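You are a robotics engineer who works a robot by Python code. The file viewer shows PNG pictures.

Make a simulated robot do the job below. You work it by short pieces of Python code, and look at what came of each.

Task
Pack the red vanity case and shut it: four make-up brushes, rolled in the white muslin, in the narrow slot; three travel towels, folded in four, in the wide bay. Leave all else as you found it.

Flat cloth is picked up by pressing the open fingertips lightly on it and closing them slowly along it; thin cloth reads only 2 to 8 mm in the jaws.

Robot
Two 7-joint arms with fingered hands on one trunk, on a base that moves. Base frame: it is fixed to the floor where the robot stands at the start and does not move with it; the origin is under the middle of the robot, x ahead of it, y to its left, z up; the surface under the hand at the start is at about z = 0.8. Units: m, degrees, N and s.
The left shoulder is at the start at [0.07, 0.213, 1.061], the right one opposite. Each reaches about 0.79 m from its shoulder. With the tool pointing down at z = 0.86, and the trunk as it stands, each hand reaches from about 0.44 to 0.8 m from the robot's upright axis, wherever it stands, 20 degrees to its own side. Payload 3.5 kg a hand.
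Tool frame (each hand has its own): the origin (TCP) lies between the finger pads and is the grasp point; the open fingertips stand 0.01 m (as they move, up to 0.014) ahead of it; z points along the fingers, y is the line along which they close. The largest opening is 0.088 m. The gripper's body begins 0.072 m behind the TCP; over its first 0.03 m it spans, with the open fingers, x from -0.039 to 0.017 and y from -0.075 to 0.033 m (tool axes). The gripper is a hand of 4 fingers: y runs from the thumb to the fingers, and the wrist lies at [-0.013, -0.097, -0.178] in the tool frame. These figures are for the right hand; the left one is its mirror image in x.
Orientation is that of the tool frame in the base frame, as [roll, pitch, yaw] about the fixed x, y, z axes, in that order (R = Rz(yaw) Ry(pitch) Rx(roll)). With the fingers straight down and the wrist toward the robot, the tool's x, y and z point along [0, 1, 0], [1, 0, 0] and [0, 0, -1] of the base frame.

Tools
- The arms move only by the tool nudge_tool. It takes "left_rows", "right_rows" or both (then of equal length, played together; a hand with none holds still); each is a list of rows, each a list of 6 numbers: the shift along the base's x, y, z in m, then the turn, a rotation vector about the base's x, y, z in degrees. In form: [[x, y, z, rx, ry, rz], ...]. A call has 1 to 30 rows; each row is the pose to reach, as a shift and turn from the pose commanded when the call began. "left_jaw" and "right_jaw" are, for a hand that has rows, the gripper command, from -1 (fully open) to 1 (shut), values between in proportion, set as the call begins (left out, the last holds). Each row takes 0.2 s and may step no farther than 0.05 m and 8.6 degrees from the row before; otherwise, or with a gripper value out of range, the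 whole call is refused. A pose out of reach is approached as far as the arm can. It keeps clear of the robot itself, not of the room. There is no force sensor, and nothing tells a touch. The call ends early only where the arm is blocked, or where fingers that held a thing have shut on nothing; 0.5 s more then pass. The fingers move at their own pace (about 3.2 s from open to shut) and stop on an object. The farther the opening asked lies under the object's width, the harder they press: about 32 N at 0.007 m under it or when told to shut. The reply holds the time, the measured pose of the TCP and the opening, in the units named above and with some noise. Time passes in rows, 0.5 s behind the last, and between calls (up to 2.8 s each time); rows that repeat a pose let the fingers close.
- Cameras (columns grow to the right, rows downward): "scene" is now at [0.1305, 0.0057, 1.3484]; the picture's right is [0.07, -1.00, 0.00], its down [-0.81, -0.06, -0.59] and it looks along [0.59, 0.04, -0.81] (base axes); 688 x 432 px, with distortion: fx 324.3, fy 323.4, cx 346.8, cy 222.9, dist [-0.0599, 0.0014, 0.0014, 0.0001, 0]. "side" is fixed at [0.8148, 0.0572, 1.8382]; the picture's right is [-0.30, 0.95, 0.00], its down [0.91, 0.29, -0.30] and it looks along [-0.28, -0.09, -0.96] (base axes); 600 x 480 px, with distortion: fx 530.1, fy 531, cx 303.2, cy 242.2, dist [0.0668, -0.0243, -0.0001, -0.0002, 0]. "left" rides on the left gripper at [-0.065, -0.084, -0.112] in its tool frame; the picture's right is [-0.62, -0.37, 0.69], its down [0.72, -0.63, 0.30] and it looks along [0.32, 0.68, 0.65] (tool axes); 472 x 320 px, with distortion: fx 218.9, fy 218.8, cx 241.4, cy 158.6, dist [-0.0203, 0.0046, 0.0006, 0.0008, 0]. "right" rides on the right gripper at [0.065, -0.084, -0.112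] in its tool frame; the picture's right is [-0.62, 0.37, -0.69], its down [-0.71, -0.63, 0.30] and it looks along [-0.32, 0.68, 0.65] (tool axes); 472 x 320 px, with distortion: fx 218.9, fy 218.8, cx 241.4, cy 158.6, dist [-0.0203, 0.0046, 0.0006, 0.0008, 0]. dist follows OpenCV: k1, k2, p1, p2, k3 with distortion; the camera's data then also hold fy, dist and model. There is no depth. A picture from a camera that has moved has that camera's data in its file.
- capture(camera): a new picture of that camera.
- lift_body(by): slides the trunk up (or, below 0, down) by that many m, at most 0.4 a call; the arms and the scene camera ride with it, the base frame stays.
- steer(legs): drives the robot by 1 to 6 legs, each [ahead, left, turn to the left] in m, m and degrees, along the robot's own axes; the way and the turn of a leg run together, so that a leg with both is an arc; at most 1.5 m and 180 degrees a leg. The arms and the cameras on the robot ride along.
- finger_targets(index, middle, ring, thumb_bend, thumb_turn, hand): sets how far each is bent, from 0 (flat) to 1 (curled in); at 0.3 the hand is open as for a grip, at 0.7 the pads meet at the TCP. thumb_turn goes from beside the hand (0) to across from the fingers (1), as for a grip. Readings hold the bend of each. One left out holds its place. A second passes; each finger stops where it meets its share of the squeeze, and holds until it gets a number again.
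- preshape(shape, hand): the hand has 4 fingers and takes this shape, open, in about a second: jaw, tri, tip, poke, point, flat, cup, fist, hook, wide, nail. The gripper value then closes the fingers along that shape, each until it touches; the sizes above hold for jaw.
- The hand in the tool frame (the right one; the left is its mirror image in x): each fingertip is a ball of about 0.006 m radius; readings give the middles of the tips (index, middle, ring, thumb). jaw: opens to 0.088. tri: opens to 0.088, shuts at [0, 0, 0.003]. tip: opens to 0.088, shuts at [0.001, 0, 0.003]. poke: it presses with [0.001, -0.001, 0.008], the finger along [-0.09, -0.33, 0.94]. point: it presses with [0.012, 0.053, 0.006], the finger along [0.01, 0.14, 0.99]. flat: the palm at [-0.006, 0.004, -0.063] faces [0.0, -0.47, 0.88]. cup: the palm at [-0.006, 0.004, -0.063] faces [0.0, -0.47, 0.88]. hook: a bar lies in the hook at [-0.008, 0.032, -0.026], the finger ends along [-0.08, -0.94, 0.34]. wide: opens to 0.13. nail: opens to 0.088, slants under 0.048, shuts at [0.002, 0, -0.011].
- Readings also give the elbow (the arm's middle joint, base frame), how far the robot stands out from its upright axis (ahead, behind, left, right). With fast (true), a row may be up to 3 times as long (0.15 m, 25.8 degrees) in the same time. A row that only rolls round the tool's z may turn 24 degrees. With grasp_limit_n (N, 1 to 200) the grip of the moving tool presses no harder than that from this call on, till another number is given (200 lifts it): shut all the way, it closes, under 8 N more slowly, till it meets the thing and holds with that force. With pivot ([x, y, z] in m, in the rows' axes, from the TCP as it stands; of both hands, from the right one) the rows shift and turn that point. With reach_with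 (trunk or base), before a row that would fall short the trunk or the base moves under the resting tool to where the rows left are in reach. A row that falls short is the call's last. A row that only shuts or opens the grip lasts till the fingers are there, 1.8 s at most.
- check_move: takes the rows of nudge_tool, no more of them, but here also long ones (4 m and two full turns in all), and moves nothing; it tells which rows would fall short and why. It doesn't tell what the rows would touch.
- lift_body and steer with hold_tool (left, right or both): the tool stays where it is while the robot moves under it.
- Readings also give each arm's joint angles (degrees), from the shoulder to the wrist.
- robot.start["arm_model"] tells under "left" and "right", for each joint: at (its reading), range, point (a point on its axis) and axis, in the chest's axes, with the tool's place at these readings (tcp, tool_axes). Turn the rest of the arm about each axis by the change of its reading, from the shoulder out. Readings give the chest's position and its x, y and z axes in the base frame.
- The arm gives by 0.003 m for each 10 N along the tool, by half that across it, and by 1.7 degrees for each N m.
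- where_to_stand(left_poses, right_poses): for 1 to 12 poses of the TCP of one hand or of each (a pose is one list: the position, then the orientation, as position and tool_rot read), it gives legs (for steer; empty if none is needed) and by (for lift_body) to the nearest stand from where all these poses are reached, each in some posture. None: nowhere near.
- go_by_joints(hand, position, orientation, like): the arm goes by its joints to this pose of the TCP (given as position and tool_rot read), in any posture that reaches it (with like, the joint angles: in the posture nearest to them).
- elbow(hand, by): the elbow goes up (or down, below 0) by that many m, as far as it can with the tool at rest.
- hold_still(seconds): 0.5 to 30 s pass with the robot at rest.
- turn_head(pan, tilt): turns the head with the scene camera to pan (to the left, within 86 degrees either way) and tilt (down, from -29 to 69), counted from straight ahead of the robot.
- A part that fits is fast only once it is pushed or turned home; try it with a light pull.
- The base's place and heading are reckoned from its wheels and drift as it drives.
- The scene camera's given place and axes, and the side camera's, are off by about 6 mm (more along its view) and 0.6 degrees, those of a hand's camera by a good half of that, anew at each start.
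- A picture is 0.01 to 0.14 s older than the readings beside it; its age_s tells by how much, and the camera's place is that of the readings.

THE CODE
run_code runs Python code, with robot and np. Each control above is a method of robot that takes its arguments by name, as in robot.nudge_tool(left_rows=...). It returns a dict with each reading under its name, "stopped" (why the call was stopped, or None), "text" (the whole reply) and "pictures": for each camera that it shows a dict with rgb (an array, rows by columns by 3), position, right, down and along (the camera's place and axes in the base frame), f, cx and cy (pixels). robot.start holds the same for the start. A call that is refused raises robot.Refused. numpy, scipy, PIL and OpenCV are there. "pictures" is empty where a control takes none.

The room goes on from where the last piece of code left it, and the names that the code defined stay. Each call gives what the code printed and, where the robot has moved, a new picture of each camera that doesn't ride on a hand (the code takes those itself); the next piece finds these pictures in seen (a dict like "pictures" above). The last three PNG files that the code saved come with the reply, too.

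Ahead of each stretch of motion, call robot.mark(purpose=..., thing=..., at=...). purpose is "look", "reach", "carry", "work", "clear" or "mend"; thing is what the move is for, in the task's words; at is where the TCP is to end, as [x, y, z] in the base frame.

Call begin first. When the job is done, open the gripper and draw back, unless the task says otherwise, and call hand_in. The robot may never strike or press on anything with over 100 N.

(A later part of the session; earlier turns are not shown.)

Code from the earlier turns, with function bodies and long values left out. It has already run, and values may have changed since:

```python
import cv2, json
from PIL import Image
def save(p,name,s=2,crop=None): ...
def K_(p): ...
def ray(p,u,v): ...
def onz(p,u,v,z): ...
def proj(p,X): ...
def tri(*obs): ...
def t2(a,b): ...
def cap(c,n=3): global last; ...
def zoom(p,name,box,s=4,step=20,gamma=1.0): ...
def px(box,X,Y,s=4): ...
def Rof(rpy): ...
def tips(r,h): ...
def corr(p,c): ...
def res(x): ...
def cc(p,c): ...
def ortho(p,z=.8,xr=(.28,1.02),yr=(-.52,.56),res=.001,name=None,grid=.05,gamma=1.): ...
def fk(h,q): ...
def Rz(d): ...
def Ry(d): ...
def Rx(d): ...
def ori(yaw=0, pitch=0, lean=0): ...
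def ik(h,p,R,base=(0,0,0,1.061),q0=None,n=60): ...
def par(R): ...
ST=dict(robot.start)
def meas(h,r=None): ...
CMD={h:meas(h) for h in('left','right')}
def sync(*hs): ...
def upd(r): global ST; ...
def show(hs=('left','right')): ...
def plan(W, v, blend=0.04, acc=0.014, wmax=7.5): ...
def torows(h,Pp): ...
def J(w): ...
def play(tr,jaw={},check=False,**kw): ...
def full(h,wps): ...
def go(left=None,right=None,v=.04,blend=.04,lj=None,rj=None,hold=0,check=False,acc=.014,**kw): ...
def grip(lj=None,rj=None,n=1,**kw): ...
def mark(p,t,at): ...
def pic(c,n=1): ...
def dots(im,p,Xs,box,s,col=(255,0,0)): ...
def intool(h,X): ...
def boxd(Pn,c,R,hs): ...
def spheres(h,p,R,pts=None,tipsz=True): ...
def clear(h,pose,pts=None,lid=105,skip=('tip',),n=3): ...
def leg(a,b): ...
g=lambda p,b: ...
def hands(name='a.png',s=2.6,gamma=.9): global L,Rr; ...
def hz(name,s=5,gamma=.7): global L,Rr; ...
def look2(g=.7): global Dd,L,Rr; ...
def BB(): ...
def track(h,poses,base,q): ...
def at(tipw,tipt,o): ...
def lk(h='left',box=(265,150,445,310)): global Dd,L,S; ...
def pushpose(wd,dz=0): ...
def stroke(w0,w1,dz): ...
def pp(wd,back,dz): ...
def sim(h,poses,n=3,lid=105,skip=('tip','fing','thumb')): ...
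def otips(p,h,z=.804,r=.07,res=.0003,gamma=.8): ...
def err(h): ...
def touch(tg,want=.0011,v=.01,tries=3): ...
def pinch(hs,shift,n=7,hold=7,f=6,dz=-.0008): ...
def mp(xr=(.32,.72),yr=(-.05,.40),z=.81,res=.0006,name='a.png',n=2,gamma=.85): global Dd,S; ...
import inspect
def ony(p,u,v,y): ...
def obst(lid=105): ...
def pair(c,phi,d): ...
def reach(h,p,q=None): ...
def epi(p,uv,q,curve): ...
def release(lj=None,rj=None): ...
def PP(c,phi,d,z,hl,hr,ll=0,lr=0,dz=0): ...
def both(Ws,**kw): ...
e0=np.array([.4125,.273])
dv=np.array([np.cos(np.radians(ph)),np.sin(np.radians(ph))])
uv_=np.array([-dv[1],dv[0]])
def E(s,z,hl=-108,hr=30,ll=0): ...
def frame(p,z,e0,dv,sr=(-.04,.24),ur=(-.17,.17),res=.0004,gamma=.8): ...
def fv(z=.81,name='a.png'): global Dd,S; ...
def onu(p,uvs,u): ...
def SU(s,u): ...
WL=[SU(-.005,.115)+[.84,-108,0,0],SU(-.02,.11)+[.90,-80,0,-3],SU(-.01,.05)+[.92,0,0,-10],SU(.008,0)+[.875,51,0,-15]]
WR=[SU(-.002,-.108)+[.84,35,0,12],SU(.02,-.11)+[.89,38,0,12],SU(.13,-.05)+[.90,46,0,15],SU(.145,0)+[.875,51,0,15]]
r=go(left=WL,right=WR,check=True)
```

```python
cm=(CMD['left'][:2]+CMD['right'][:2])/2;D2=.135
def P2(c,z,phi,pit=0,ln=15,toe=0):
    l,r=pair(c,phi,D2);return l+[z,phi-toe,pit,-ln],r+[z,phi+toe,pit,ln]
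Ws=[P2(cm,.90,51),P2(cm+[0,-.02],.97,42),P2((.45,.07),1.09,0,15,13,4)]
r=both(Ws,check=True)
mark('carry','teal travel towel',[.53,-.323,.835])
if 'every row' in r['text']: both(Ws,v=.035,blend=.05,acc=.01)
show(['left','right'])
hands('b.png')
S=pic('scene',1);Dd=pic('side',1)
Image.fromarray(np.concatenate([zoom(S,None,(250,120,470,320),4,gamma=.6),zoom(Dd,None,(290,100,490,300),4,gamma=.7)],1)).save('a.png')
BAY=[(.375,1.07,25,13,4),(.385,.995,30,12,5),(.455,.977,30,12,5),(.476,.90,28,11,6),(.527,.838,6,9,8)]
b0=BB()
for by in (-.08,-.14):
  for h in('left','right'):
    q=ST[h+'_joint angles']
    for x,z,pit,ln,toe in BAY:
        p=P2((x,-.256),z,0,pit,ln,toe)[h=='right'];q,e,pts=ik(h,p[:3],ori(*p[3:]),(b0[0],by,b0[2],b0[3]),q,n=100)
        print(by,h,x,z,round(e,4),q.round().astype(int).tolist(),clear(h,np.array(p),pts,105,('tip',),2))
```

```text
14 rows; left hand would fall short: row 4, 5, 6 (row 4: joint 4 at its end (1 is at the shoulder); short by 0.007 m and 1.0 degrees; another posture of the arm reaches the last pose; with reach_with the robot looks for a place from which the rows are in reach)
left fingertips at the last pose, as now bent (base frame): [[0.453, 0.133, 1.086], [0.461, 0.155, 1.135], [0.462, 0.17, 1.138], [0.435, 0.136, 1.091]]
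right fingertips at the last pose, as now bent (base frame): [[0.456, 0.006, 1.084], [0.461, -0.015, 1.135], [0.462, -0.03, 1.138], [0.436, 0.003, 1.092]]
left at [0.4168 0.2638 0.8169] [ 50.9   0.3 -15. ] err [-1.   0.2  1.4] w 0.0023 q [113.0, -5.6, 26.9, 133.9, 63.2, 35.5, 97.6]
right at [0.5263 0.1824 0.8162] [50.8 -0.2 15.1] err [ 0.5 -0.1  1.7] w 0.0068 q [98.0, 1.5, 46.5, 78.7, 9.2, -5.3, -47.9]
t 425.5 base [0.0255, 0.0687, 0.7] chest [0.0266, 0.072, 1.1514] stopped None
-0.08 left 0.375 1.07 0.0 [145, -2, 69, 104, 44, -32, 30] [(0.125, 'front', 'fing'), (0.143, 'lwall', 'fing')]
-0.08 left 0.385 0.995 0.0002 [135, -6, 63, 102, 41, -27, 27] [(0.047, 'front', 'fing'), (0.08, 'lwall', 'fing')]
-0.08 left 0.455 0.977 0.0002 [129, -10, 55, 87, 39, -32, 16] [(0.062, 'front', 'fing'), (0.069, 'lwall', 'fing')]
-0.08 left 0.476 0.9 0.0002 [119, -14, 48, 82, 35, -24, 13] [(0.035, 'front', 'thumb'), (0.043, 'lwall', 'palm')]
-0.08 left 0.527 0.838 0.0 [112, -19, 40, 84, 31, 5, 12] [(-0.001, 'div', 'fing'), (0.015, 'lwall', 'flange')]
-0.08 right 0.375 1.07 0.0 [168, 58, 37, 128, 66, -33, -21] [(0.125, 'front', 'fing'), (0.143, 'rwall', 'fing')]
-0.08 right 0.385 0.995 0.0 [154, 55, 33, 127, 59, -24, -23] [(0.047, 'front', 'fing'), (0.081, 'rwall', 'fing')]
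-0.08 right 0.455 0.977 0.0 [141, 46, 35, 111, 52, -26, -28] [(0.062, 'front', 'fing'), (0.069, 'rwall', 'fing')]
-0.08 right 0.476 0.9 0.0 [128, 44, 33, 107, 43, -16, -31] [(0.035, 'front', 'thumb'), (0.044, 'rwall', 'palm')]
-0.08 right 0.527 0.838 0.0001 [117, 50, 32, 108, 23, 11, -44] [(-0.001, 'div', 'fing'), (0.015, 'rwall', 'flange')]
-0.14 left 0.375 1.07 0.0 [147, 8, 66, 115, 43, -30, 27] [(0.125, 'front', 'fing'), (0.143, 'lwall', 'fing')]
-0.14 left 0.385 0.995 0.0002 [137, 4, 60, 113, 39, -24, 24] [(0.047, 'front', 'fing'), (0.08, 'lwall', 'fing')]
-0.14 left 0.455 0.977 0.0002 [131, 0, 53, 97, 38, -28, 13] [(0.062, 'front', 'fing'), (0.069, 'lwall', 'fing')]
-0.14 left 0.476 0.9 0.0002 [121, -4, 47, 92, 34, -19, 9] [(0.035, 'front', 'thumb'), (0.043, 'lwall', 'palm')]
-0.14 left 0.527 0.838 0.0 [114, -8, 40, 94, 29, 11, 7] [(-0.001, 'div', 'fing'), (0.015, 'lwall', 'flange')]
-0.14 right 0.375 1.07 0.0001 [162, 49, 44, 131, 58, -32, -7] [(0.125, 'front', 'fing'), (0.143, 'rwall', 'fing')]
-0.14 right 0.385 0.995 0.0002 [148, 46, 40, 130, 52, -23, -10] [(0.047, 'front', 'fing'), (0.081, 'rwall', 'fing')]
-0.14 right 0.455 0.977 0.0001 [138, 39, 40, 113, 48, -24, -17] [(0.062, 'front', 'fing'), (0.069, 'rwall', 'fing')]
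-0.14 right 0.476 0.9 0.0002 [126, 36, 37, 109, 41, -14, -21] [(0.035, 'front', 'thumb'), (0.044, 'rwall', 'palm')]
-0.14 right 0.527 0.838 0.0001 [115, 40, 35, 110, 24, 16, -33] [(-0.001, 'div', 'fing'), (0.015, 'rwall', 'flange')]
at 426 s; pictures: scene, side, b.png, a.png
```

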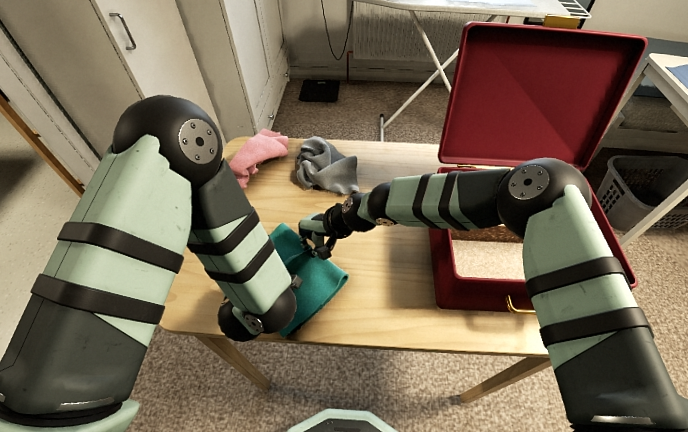

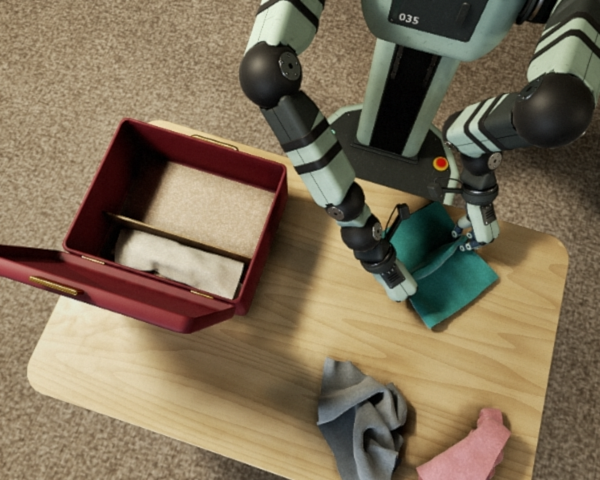

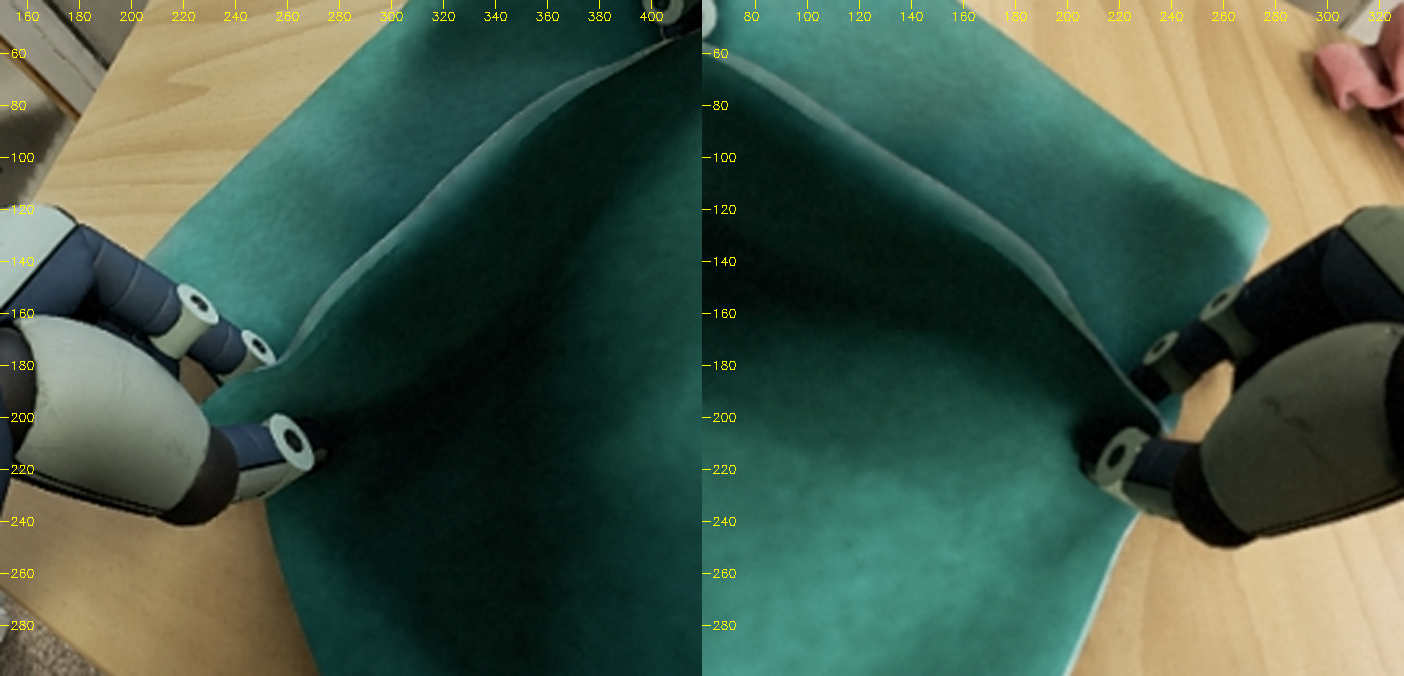

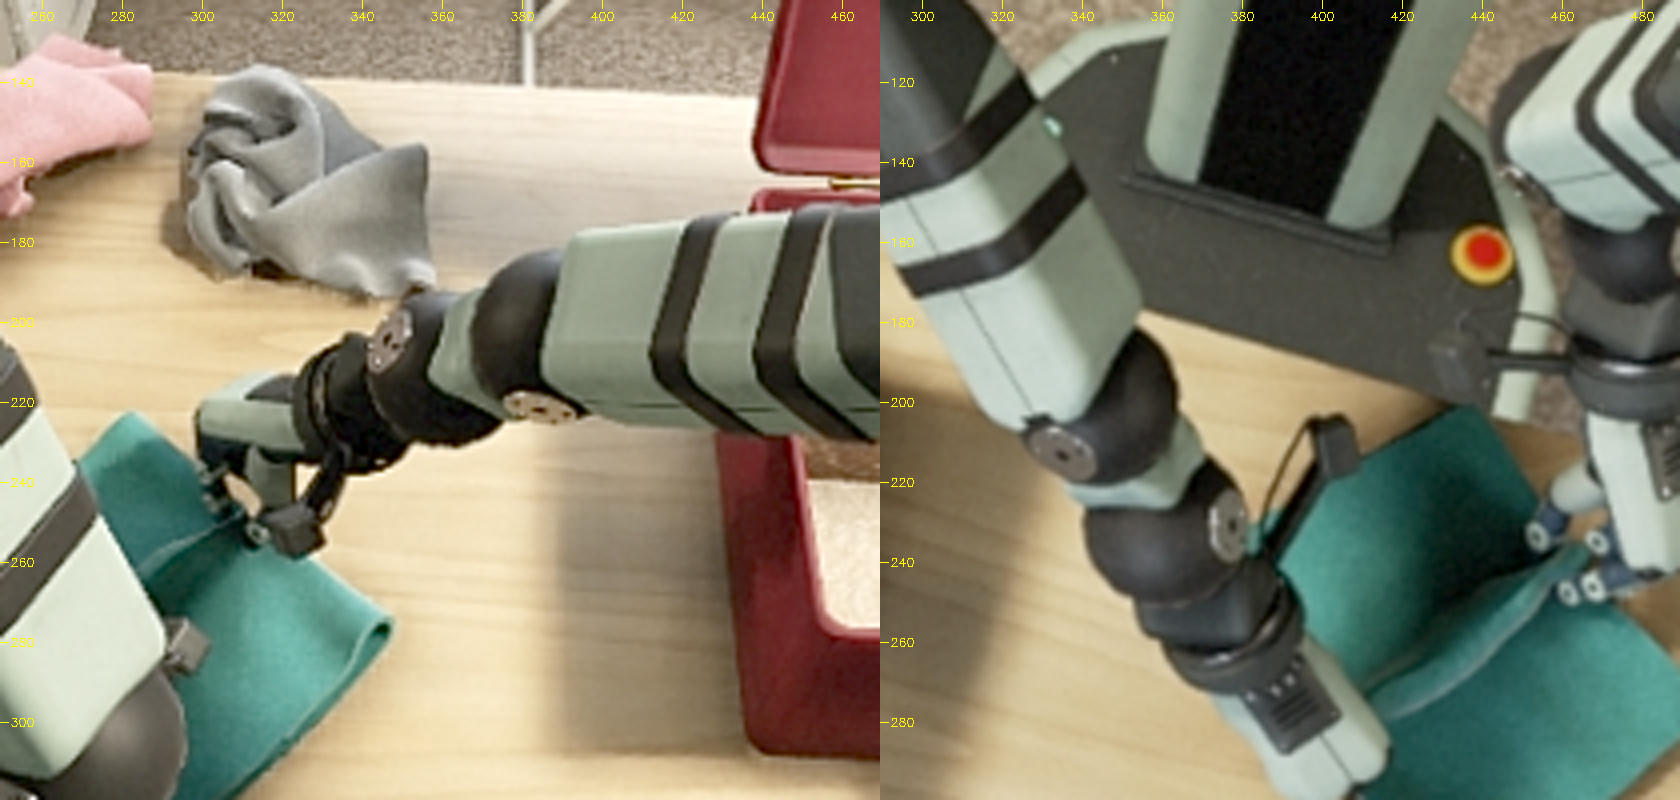

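```python
Ws=[P2(cm+[.012,0],.87,50),P2(cm+[.035,-.02],.96,38,5),P2((.40,-.04),1.085,0,22,13,4)]
r=both(Ws,check=True)
if 'every row' in r['text']: both(Ws,v=.04,blend=.05,acc=.01)
show(['left','right']);print(ST['left_fingertips'],ST['right_fingertips'])
hands('b.png')
S=pic('scene',1);Dd=pic('side',1)
Image.fromarray(np.concatenate([zoom(S,None,(350,150,570,350),4,gamma=.6),zoom(Dd,None,(230,40,430,240),4,gamma=.7)],1)).save('a.png')
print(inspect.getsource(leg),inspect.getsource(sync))
```

```text
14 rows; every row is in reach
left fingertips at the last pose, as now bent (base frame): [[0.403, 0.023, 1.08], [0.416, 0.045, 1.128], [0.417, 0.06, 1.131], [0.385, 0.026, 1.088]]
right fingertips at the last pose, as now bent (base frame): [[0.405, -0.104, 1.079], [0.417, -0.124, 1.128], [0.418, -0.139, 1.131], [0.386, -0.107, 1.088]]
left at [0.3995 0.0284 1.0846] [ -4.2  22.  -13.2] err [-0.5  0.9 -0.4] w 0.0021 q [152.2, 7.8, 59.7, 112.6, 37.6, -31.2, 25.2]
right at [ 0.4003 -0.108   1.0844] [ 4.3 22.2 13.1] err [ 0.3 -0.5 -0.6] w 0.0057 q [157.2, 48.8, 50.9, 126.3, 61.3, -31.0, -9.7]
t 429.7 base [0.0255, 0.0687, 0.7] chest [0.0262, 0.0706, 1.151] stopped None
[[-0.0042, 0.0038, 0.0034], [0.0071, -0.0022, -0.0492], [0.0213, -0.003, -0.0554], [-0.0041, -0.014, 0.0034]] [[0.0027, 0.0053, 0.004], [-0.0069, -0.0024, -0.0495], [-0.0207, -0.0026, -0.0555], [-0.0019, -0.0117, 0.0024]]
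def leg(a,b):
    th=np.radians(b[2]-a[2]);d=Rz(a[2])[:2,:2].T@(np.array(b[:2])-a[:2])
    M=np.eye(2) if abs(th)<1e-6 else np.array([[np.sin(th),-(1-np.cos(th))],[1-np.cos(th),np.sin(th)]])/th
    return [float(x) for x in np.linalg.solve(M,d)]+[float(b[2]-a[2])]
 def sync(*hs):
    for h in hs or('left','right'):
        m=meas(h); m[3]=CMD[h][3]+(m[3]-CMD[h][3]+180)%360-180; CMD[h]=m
at 430 s; pictures: scene, side, b.png, a.png
```

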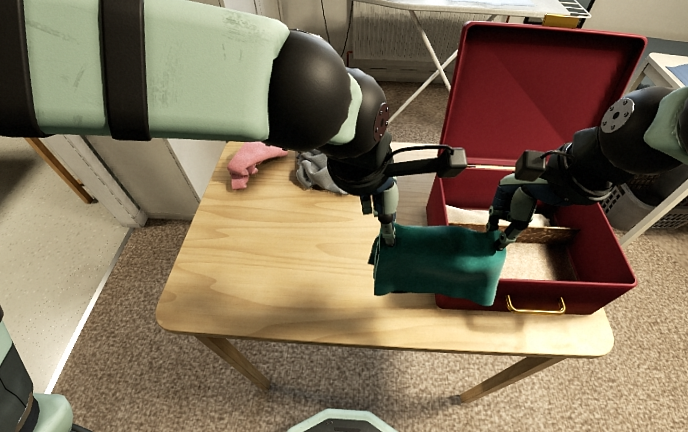

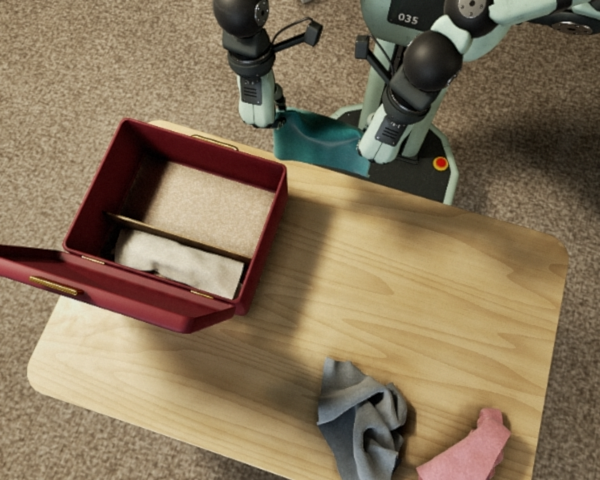

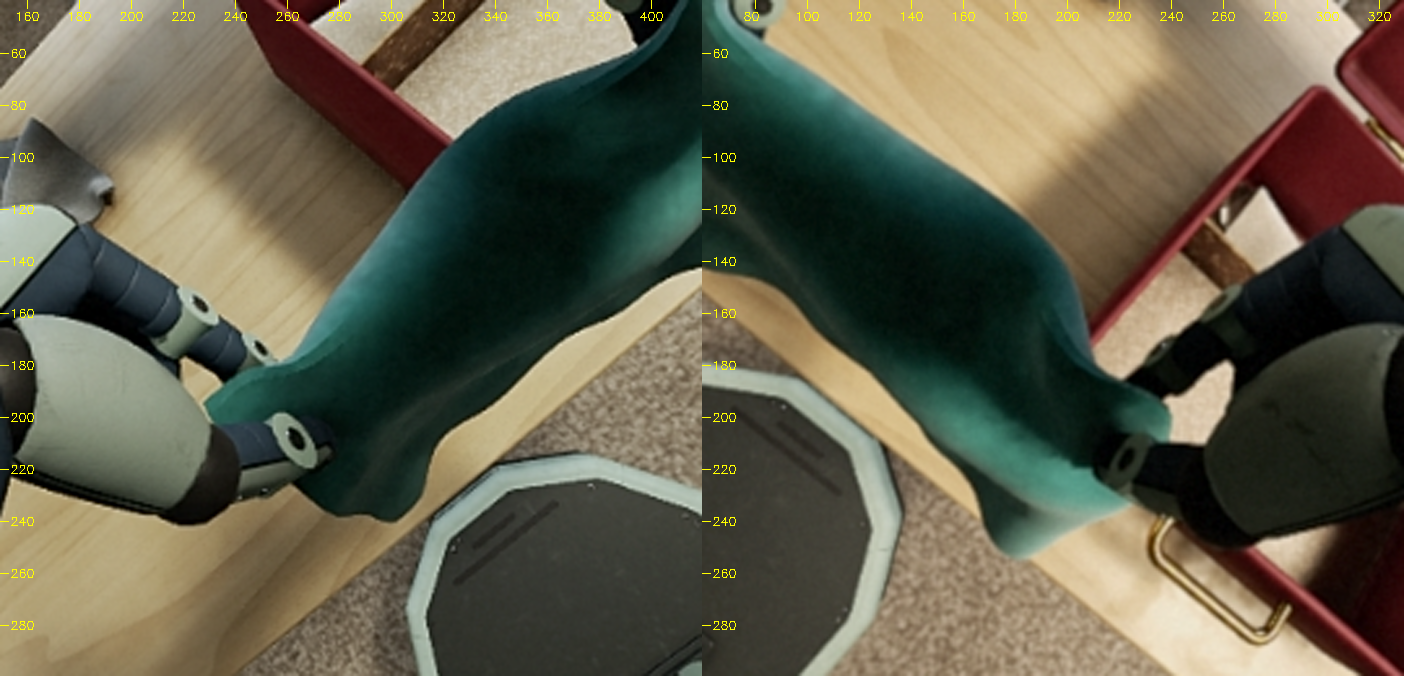

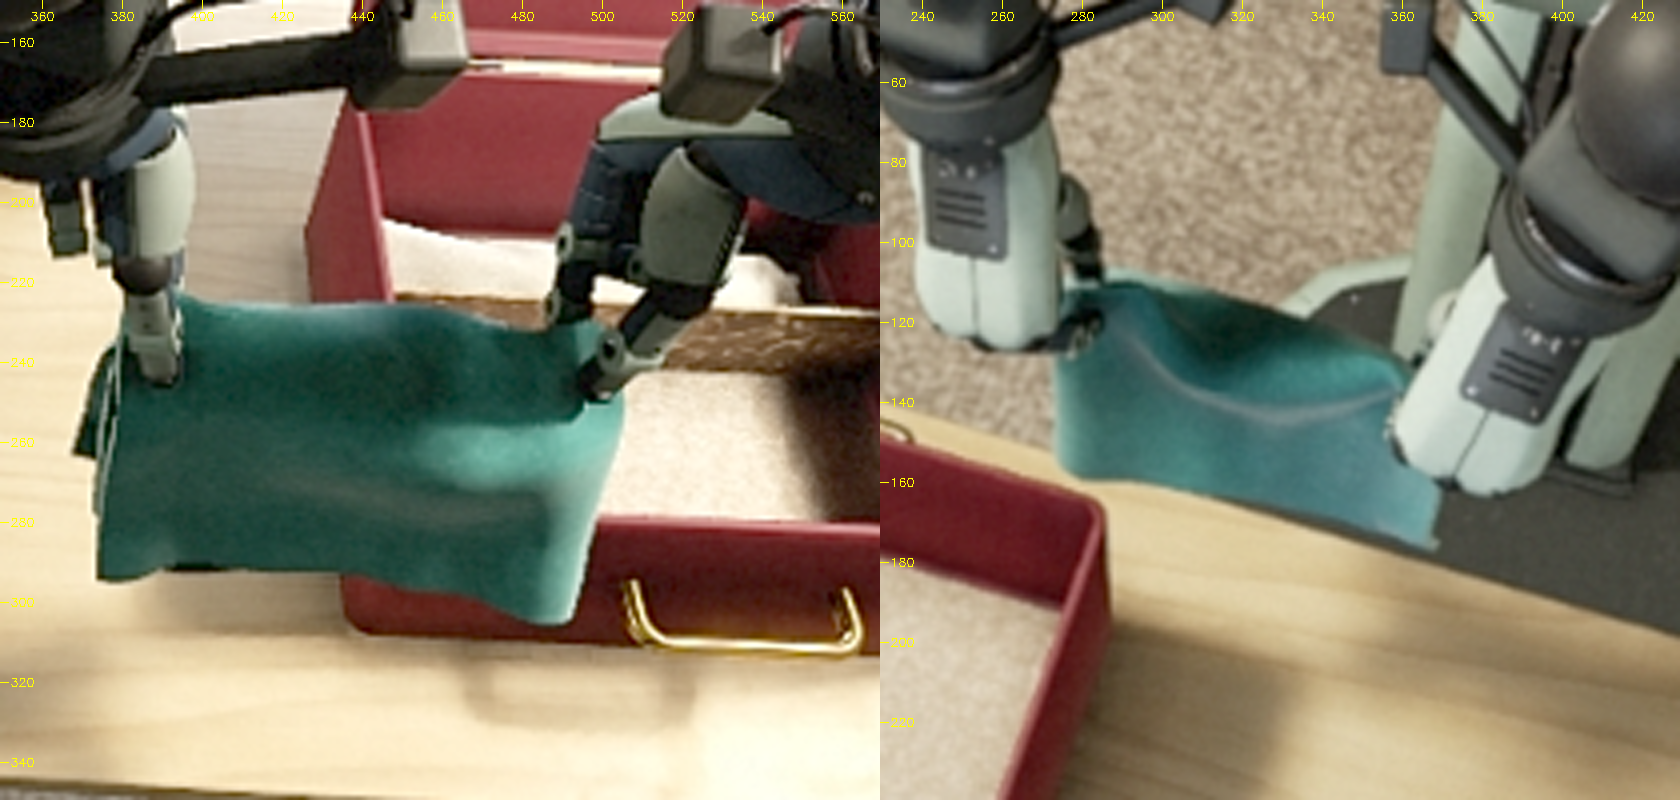

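```python
def drive(target):
    b=BB();r=upd(robot.steer(legs=[leg(b[:3],target)]))
    d=BB()[2]-b[2]
    for h in CMD: CMD[h][3]+=d
    sync();print('steer:',r['stopped'],ST['robot x, y, heading'])
b=BB();drive([b[0],b[1]-.214,b[2]])
show(['left','right'])
Dd=pic('side',2);S=pic('scene',2)
a=zoom(Dd,None,(120,30,320,230),4,gamma=.7);b_=zoom(S,None,(270,130,470,330),4,gamma=.6)
for h in('left','right'):
    for t in tips(ST,h)[[0,3]]:
        u,v=proj(Dd,np.array([t]))[0];cv2.circle(a,(int((u-119.5)*4),int((v-29.5)*4)),6,(255,0,0),1)
for t in [[.414,-.093,.94],[.414,-.42,.94],[.682,-.093,.94],[.682,-.42,.94]]:
    u,v=proj(S,np.array([t]))[0];cv2.circle(b_,(int((u-269.5)*4),int((v-129.5)*4)),6,(0,255,255),1);print(u,v)
Image.fromarray(np.concatenate([a,b_],1)).save('a.png')
```

```text
steer: None [0.0256, -0.139, 0.5]
left at [ 0.3997 -0.1858  1.0845] [ -4.2  22.  -13.2] err [0. 0. 0.] w 0.0021 q [152.2, 7.8, 59.7, 112.5, 37.6, -31.3, 25.1]
right at [ 0.4003 -0.3212  1.0845] [ 4.2 22.2 13.1] err [0. 0. 0.] w 0.0057 q [157.2, 48.7, 51.0, 126.2, 61.3, -31.0, -9.6]
t 432.8 base [0.0256, -0.139, 0.5] chest [0.0262, -0.1431, 1.1509] stopped None
327.63564389132824 271.485341234538
520.0621380073628 281.7318209144661
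339.794074094173 162.5507665317163
489.4539876284789 169.8701002059575
at 434 s; pictures: scene, side, a.png
```

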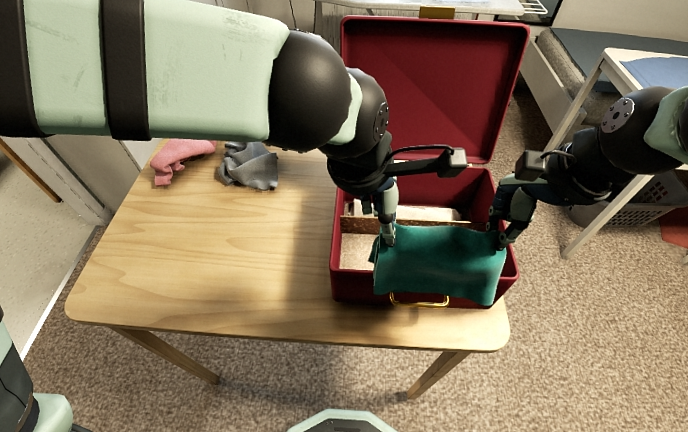

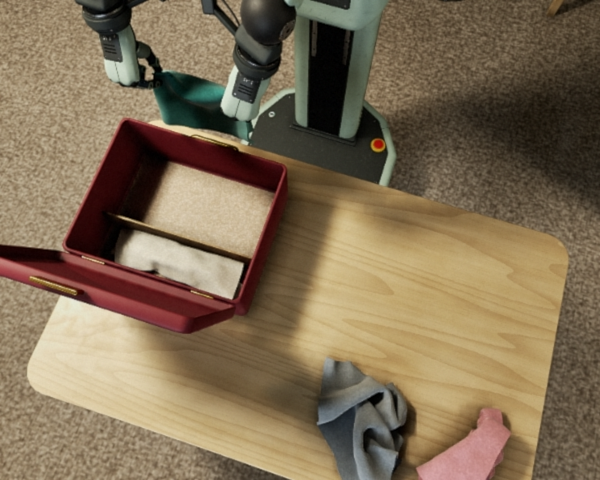

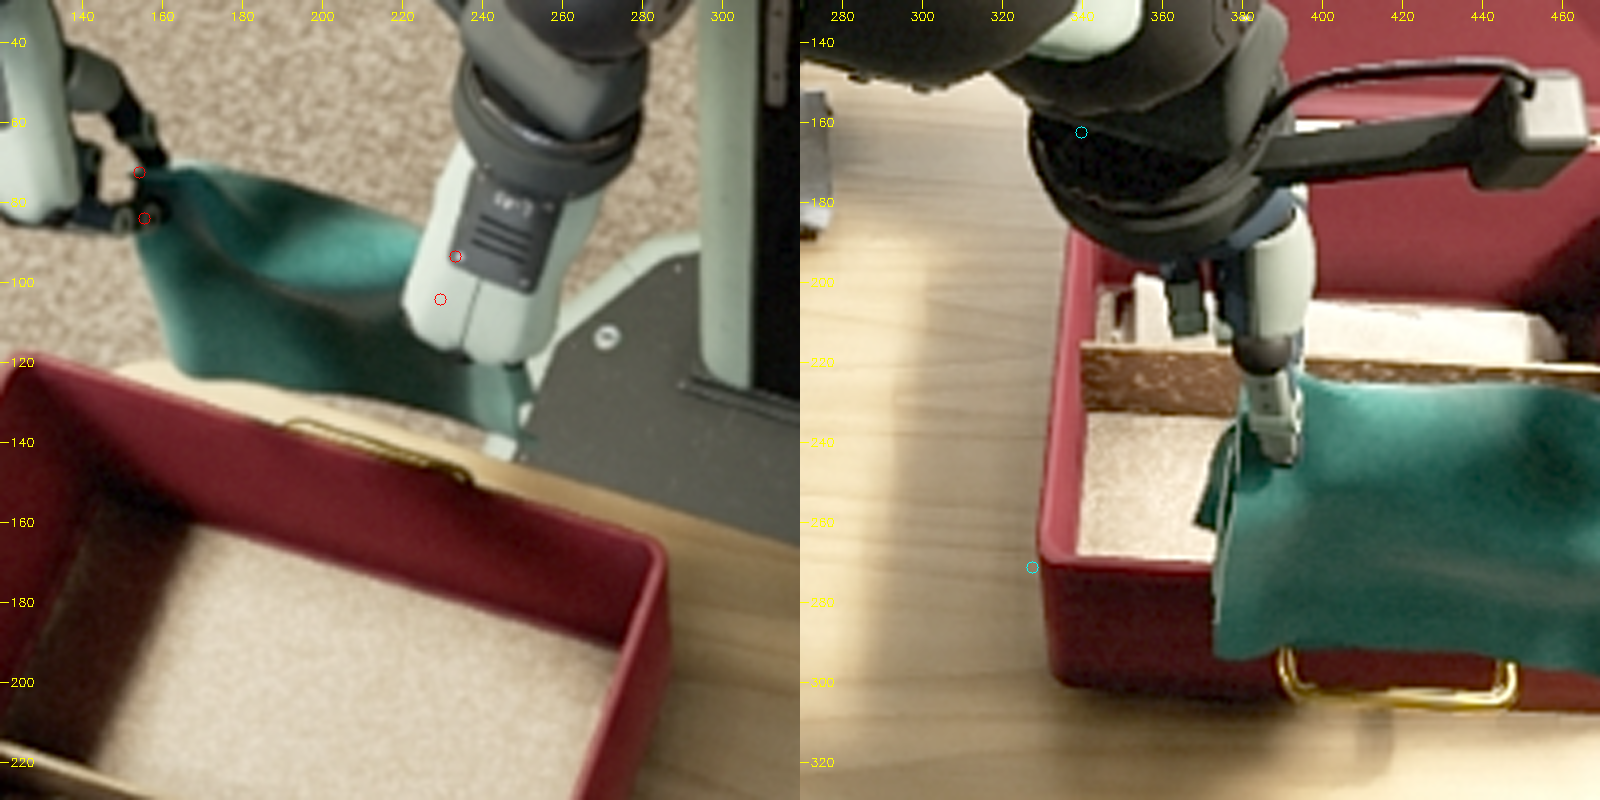

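```python
show()
p=pic('scene',2); q=pic('side',2)
from PIL import Image
Image.fromarray(p['rgb']).resize((1376,864)).save('a.png'); Image.fromarray(q['rgb']).resize((1200,960)).save('b.png')
```

```text
left at [ 0.3997 -0.1858  1.0845] [ -4.2  22.  -13.2] err [0. 0. 0.] w 0.0021 q [152.2, 7.8, 59.7, 112.5, 37.6, -31.3, 25.1]
right at [ 0.4003 -0.3212  1.0845] [ 4.2 22.2 13.1] err [0. 0. 0.] w 0.0057 q [157.2, 48.7, 51.0, 126.2, 61.3, -31.0, -9.6]
t 432.8 base [0.0256, -0.139, 0.5] chest [0.0262, -0.1431, 1.1509] stopped None
at 434 s; pictures: a.png, b.png
```

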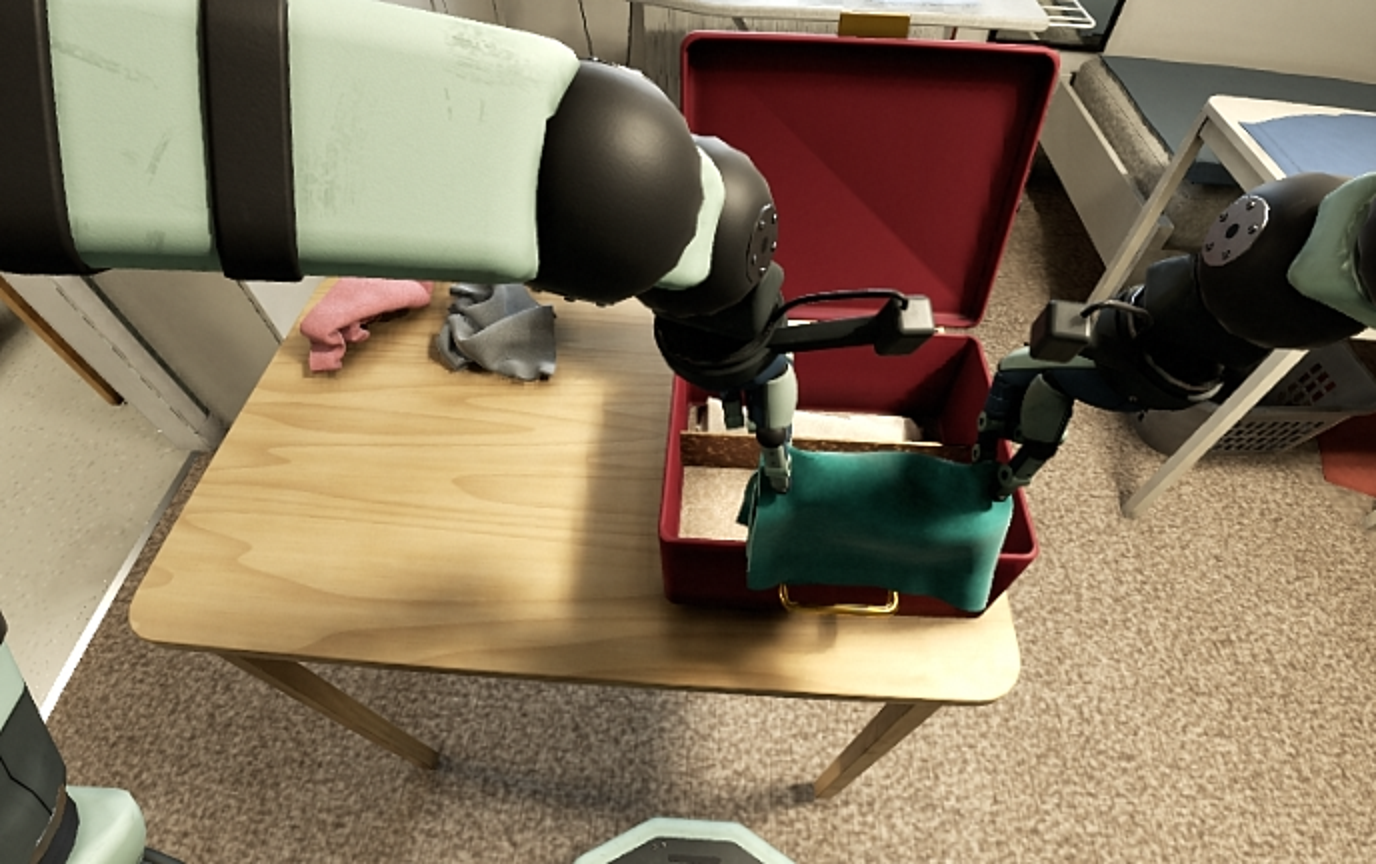

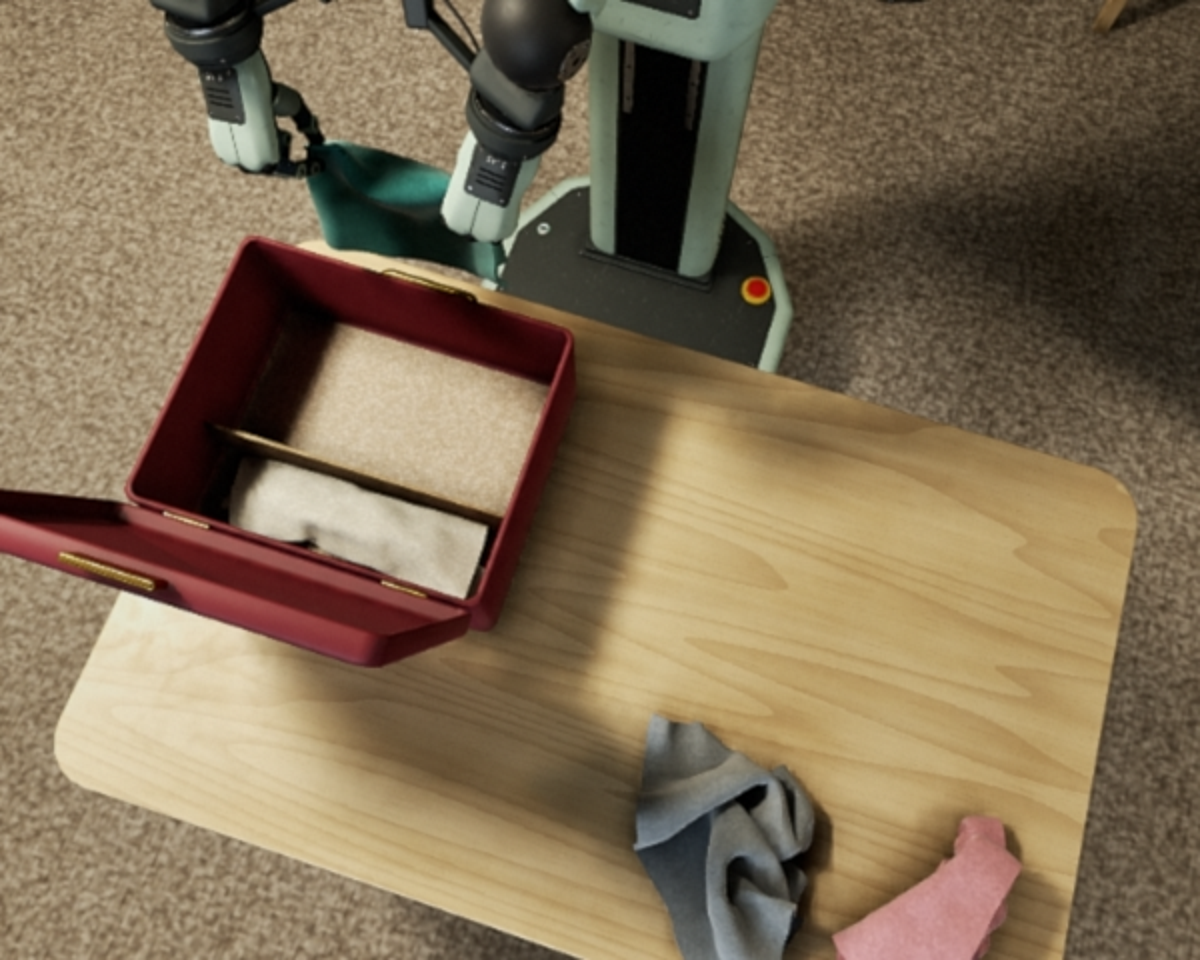

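```python
print(BAY)
Ws=[P2((x,-.259),z,0,pi,ln,toe) for x,z,pi,ln,toe in BAY]
print(both(Ws,check=True))
```

```text
[(0.375, 1.07, 25, 13, 4), (0.385, 0.995, 30, 12, 5), (0.455, 0.977, 30, 12, 5), (0.476, 0.9, 28, 11, 6), (0.527, 0.838, 6, 9, 8)]
12 rows; every row is in reach
left fingertips at the last pose, as now bent (base frame): [[0.53, -0.196, 0.835], [0.532, -0.177, 0.886], [0.533, -0.162, 0.889], [0.512, -0.194, 0.837]]
right fingertips at the last pose, as now bent (base frame): [[0.532, -0.322, 0.834], [0.532, -0.34, 0.885], [0.533, -0.355, 0.889], [0.515, -0.33, 0.837]]
{'stopped': None, 'text': 'every row is in reach\nleft fingertips at the last pose, as now bent (base frame): [[0.53, -0.196, 0.835], [0.532, -0.177, 0.886], [0.533, -0.162, 0.889], [0.512, -0.194, 0.837]]\nright fingertips at the last pose, as now bent (base frame): [[0.532, -0.322, 0.834], [0.532, -0.34, 0.885], [0.533, -0.355, 0.889], [0.515, -0.33, 0.837]]', 'every row is in reach': '', 'left fingertips at the last pose, as now bent (base frame)': [[0.53, -0.196, 0.835], [0.532, -0.177, 0.886], [0.533, -0.162, 0.889], [0.512, -0.194, 0.837]], 'right fingertips at the last pose, as now bent (base frame)': [[0.532, -0.322, 0.834], [0.532, -0.34, 0.885], [0.533, -0.355, 0.889], [0.515, -0.33, 0.837]], 'pictures': {}}
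at 434 s; pictures: scene, side
```

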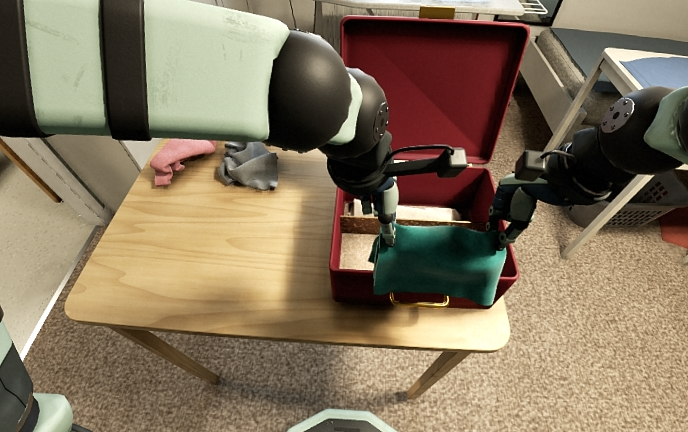

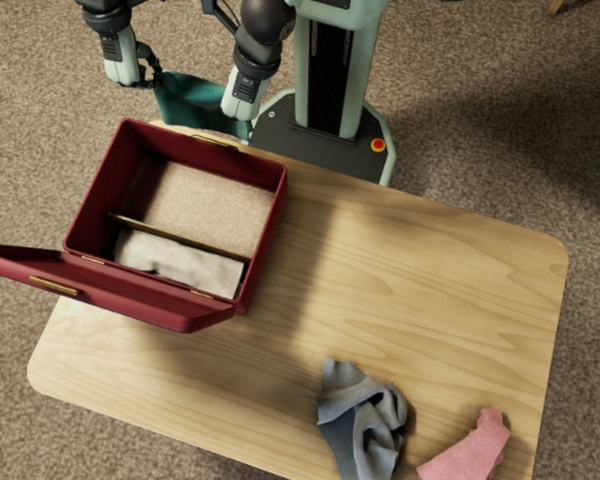

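```python
sim('left',[w[0] for w in Ws],skip=()); sim('right',[w[1] for w in Ws],skip=())
```

```text
left [0.375, -0.192, 1.07, -4.0, 25.0, -13.0] e 0.0001 [151, 6, 62, 115, 37, -31, 29] elb [0.25 0.08 1.4 ] (0.125, 'front', 'fing')
left [0.385, -0.192, 0.995, -5.0, 30.0, -12.0] e 0.0 [140, 2, 56, 113, 34, -25, 26] elb [0.3  0.06 1.37] (0.047, 'front', 'fing')
left [0.455, -0.192, 0.977, -5.0, 30.0, -12.0] e 0.0 [133, -2, 49, 97, 33, -30, 16] elb [0.32 0.04 1.34] (0.044, 'front', 'tip')
left [0.476, -0.192, 0.9, -6.0, 28.0, -11.0] e 0.0 [123, -6, 43, 93, 30, -21, 13] elb [0.35 0.03 1.29] (0.033, 'front', 'thumb')
left [0.527, -0.192, 0.838, -8.0, 6.0, -9.0] e 0.0 [116, -11, 36, 94, 26, 10, 10] elb [0.36 0.   1.26] (-0.001, 'div', 'fing')
right [0.375, -0.326, 1.07, 4.0, 25.0, 13.0] e 0.0002 [158, 52, 50, 131, 63, -32, -8] elb [ 0.19 -0.57  1.33] (0.125, 'front', 'fing')
right [0.385, -0.326, 0.995, 5.0, 30.0, 12.0] e 0.0 [145, 49, 45, 129, 57, -22, -11] elb [ 0.23 -0.56  1.31] (0.047, 'front', 'fing')
right [0.455, -0.326, 0.977, 5.0, 30.0, 12.0] e 0.0 [136, 41, 44, 112, 53, -24, -19] elb [ 0.28 -0.53  1.31] (0.044, 'front', 'tip')
right [0.476, -0.326, 0.9, 6.0, 28.0, 11.0] e 0.0 [124, 39, 41, 108, 45, -13, -23] elb [ 0.31 -0.52  1.27] (0.033, 'front', 'thumb')
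right [0.527, -0.326, 0.838, 8.0, 6.0, 9.0] e 0.0 [113, 43, 39, 110, 27, 16, -35] elb [ 0.32 -0.54  1.22] (-0.001, 'div', 'fing')
at 434 s; pictures: none, as the robot has not moved
```

```python
mark('carry','teal travel towel',[.525,-.259,.84])
BAY=[(0.375, 1.07, 25, 13, 4), (0.385, 0.995, 30, 12, 5), (0.455, 0.977, 30, 12, 5), (0.476, 0.9, 28, 11, 6), (0.525, 0.84, 6, 9, 8)]
Ws=[P2((x,-.259),z,0,pi,ln,toe) for x,z,pi,ln,toe in BAY]
both(Ws,v=[.03,.03,.025,.02,.016],blend=.02)
show()
p=pic('scene',2); q=pic('side',2)
zoom(p,'a.png',(300,120,560,330),5); zoom(q,'b.png',(40,90,320,340),4)
hands('c.png')
```

```text
left at [ 0.5245 -0.1913  0.8407] [-8.   5.9 -9. ] err [-0.5  0.2  0.7] w 0.0029 q [117.2, -10.7, 36.1, 96.0, 25.6, 10.7, 10.6]
right at [ 0.5248 -0.3265  0.8401] [7.8 5.9 8.9] err [-0.2  0.   0.1] w 0.0021 q [113.8, 42.7, 39.2, 111.4, 27.8, 16.6, -34.2]
t 437.9 base [0.0256, -0.139, 0.5] chest [0.0272, -0.143, 1.1506] stopped None
at 438 s; pictures: scene, side, a.png, b.png, c.png
```

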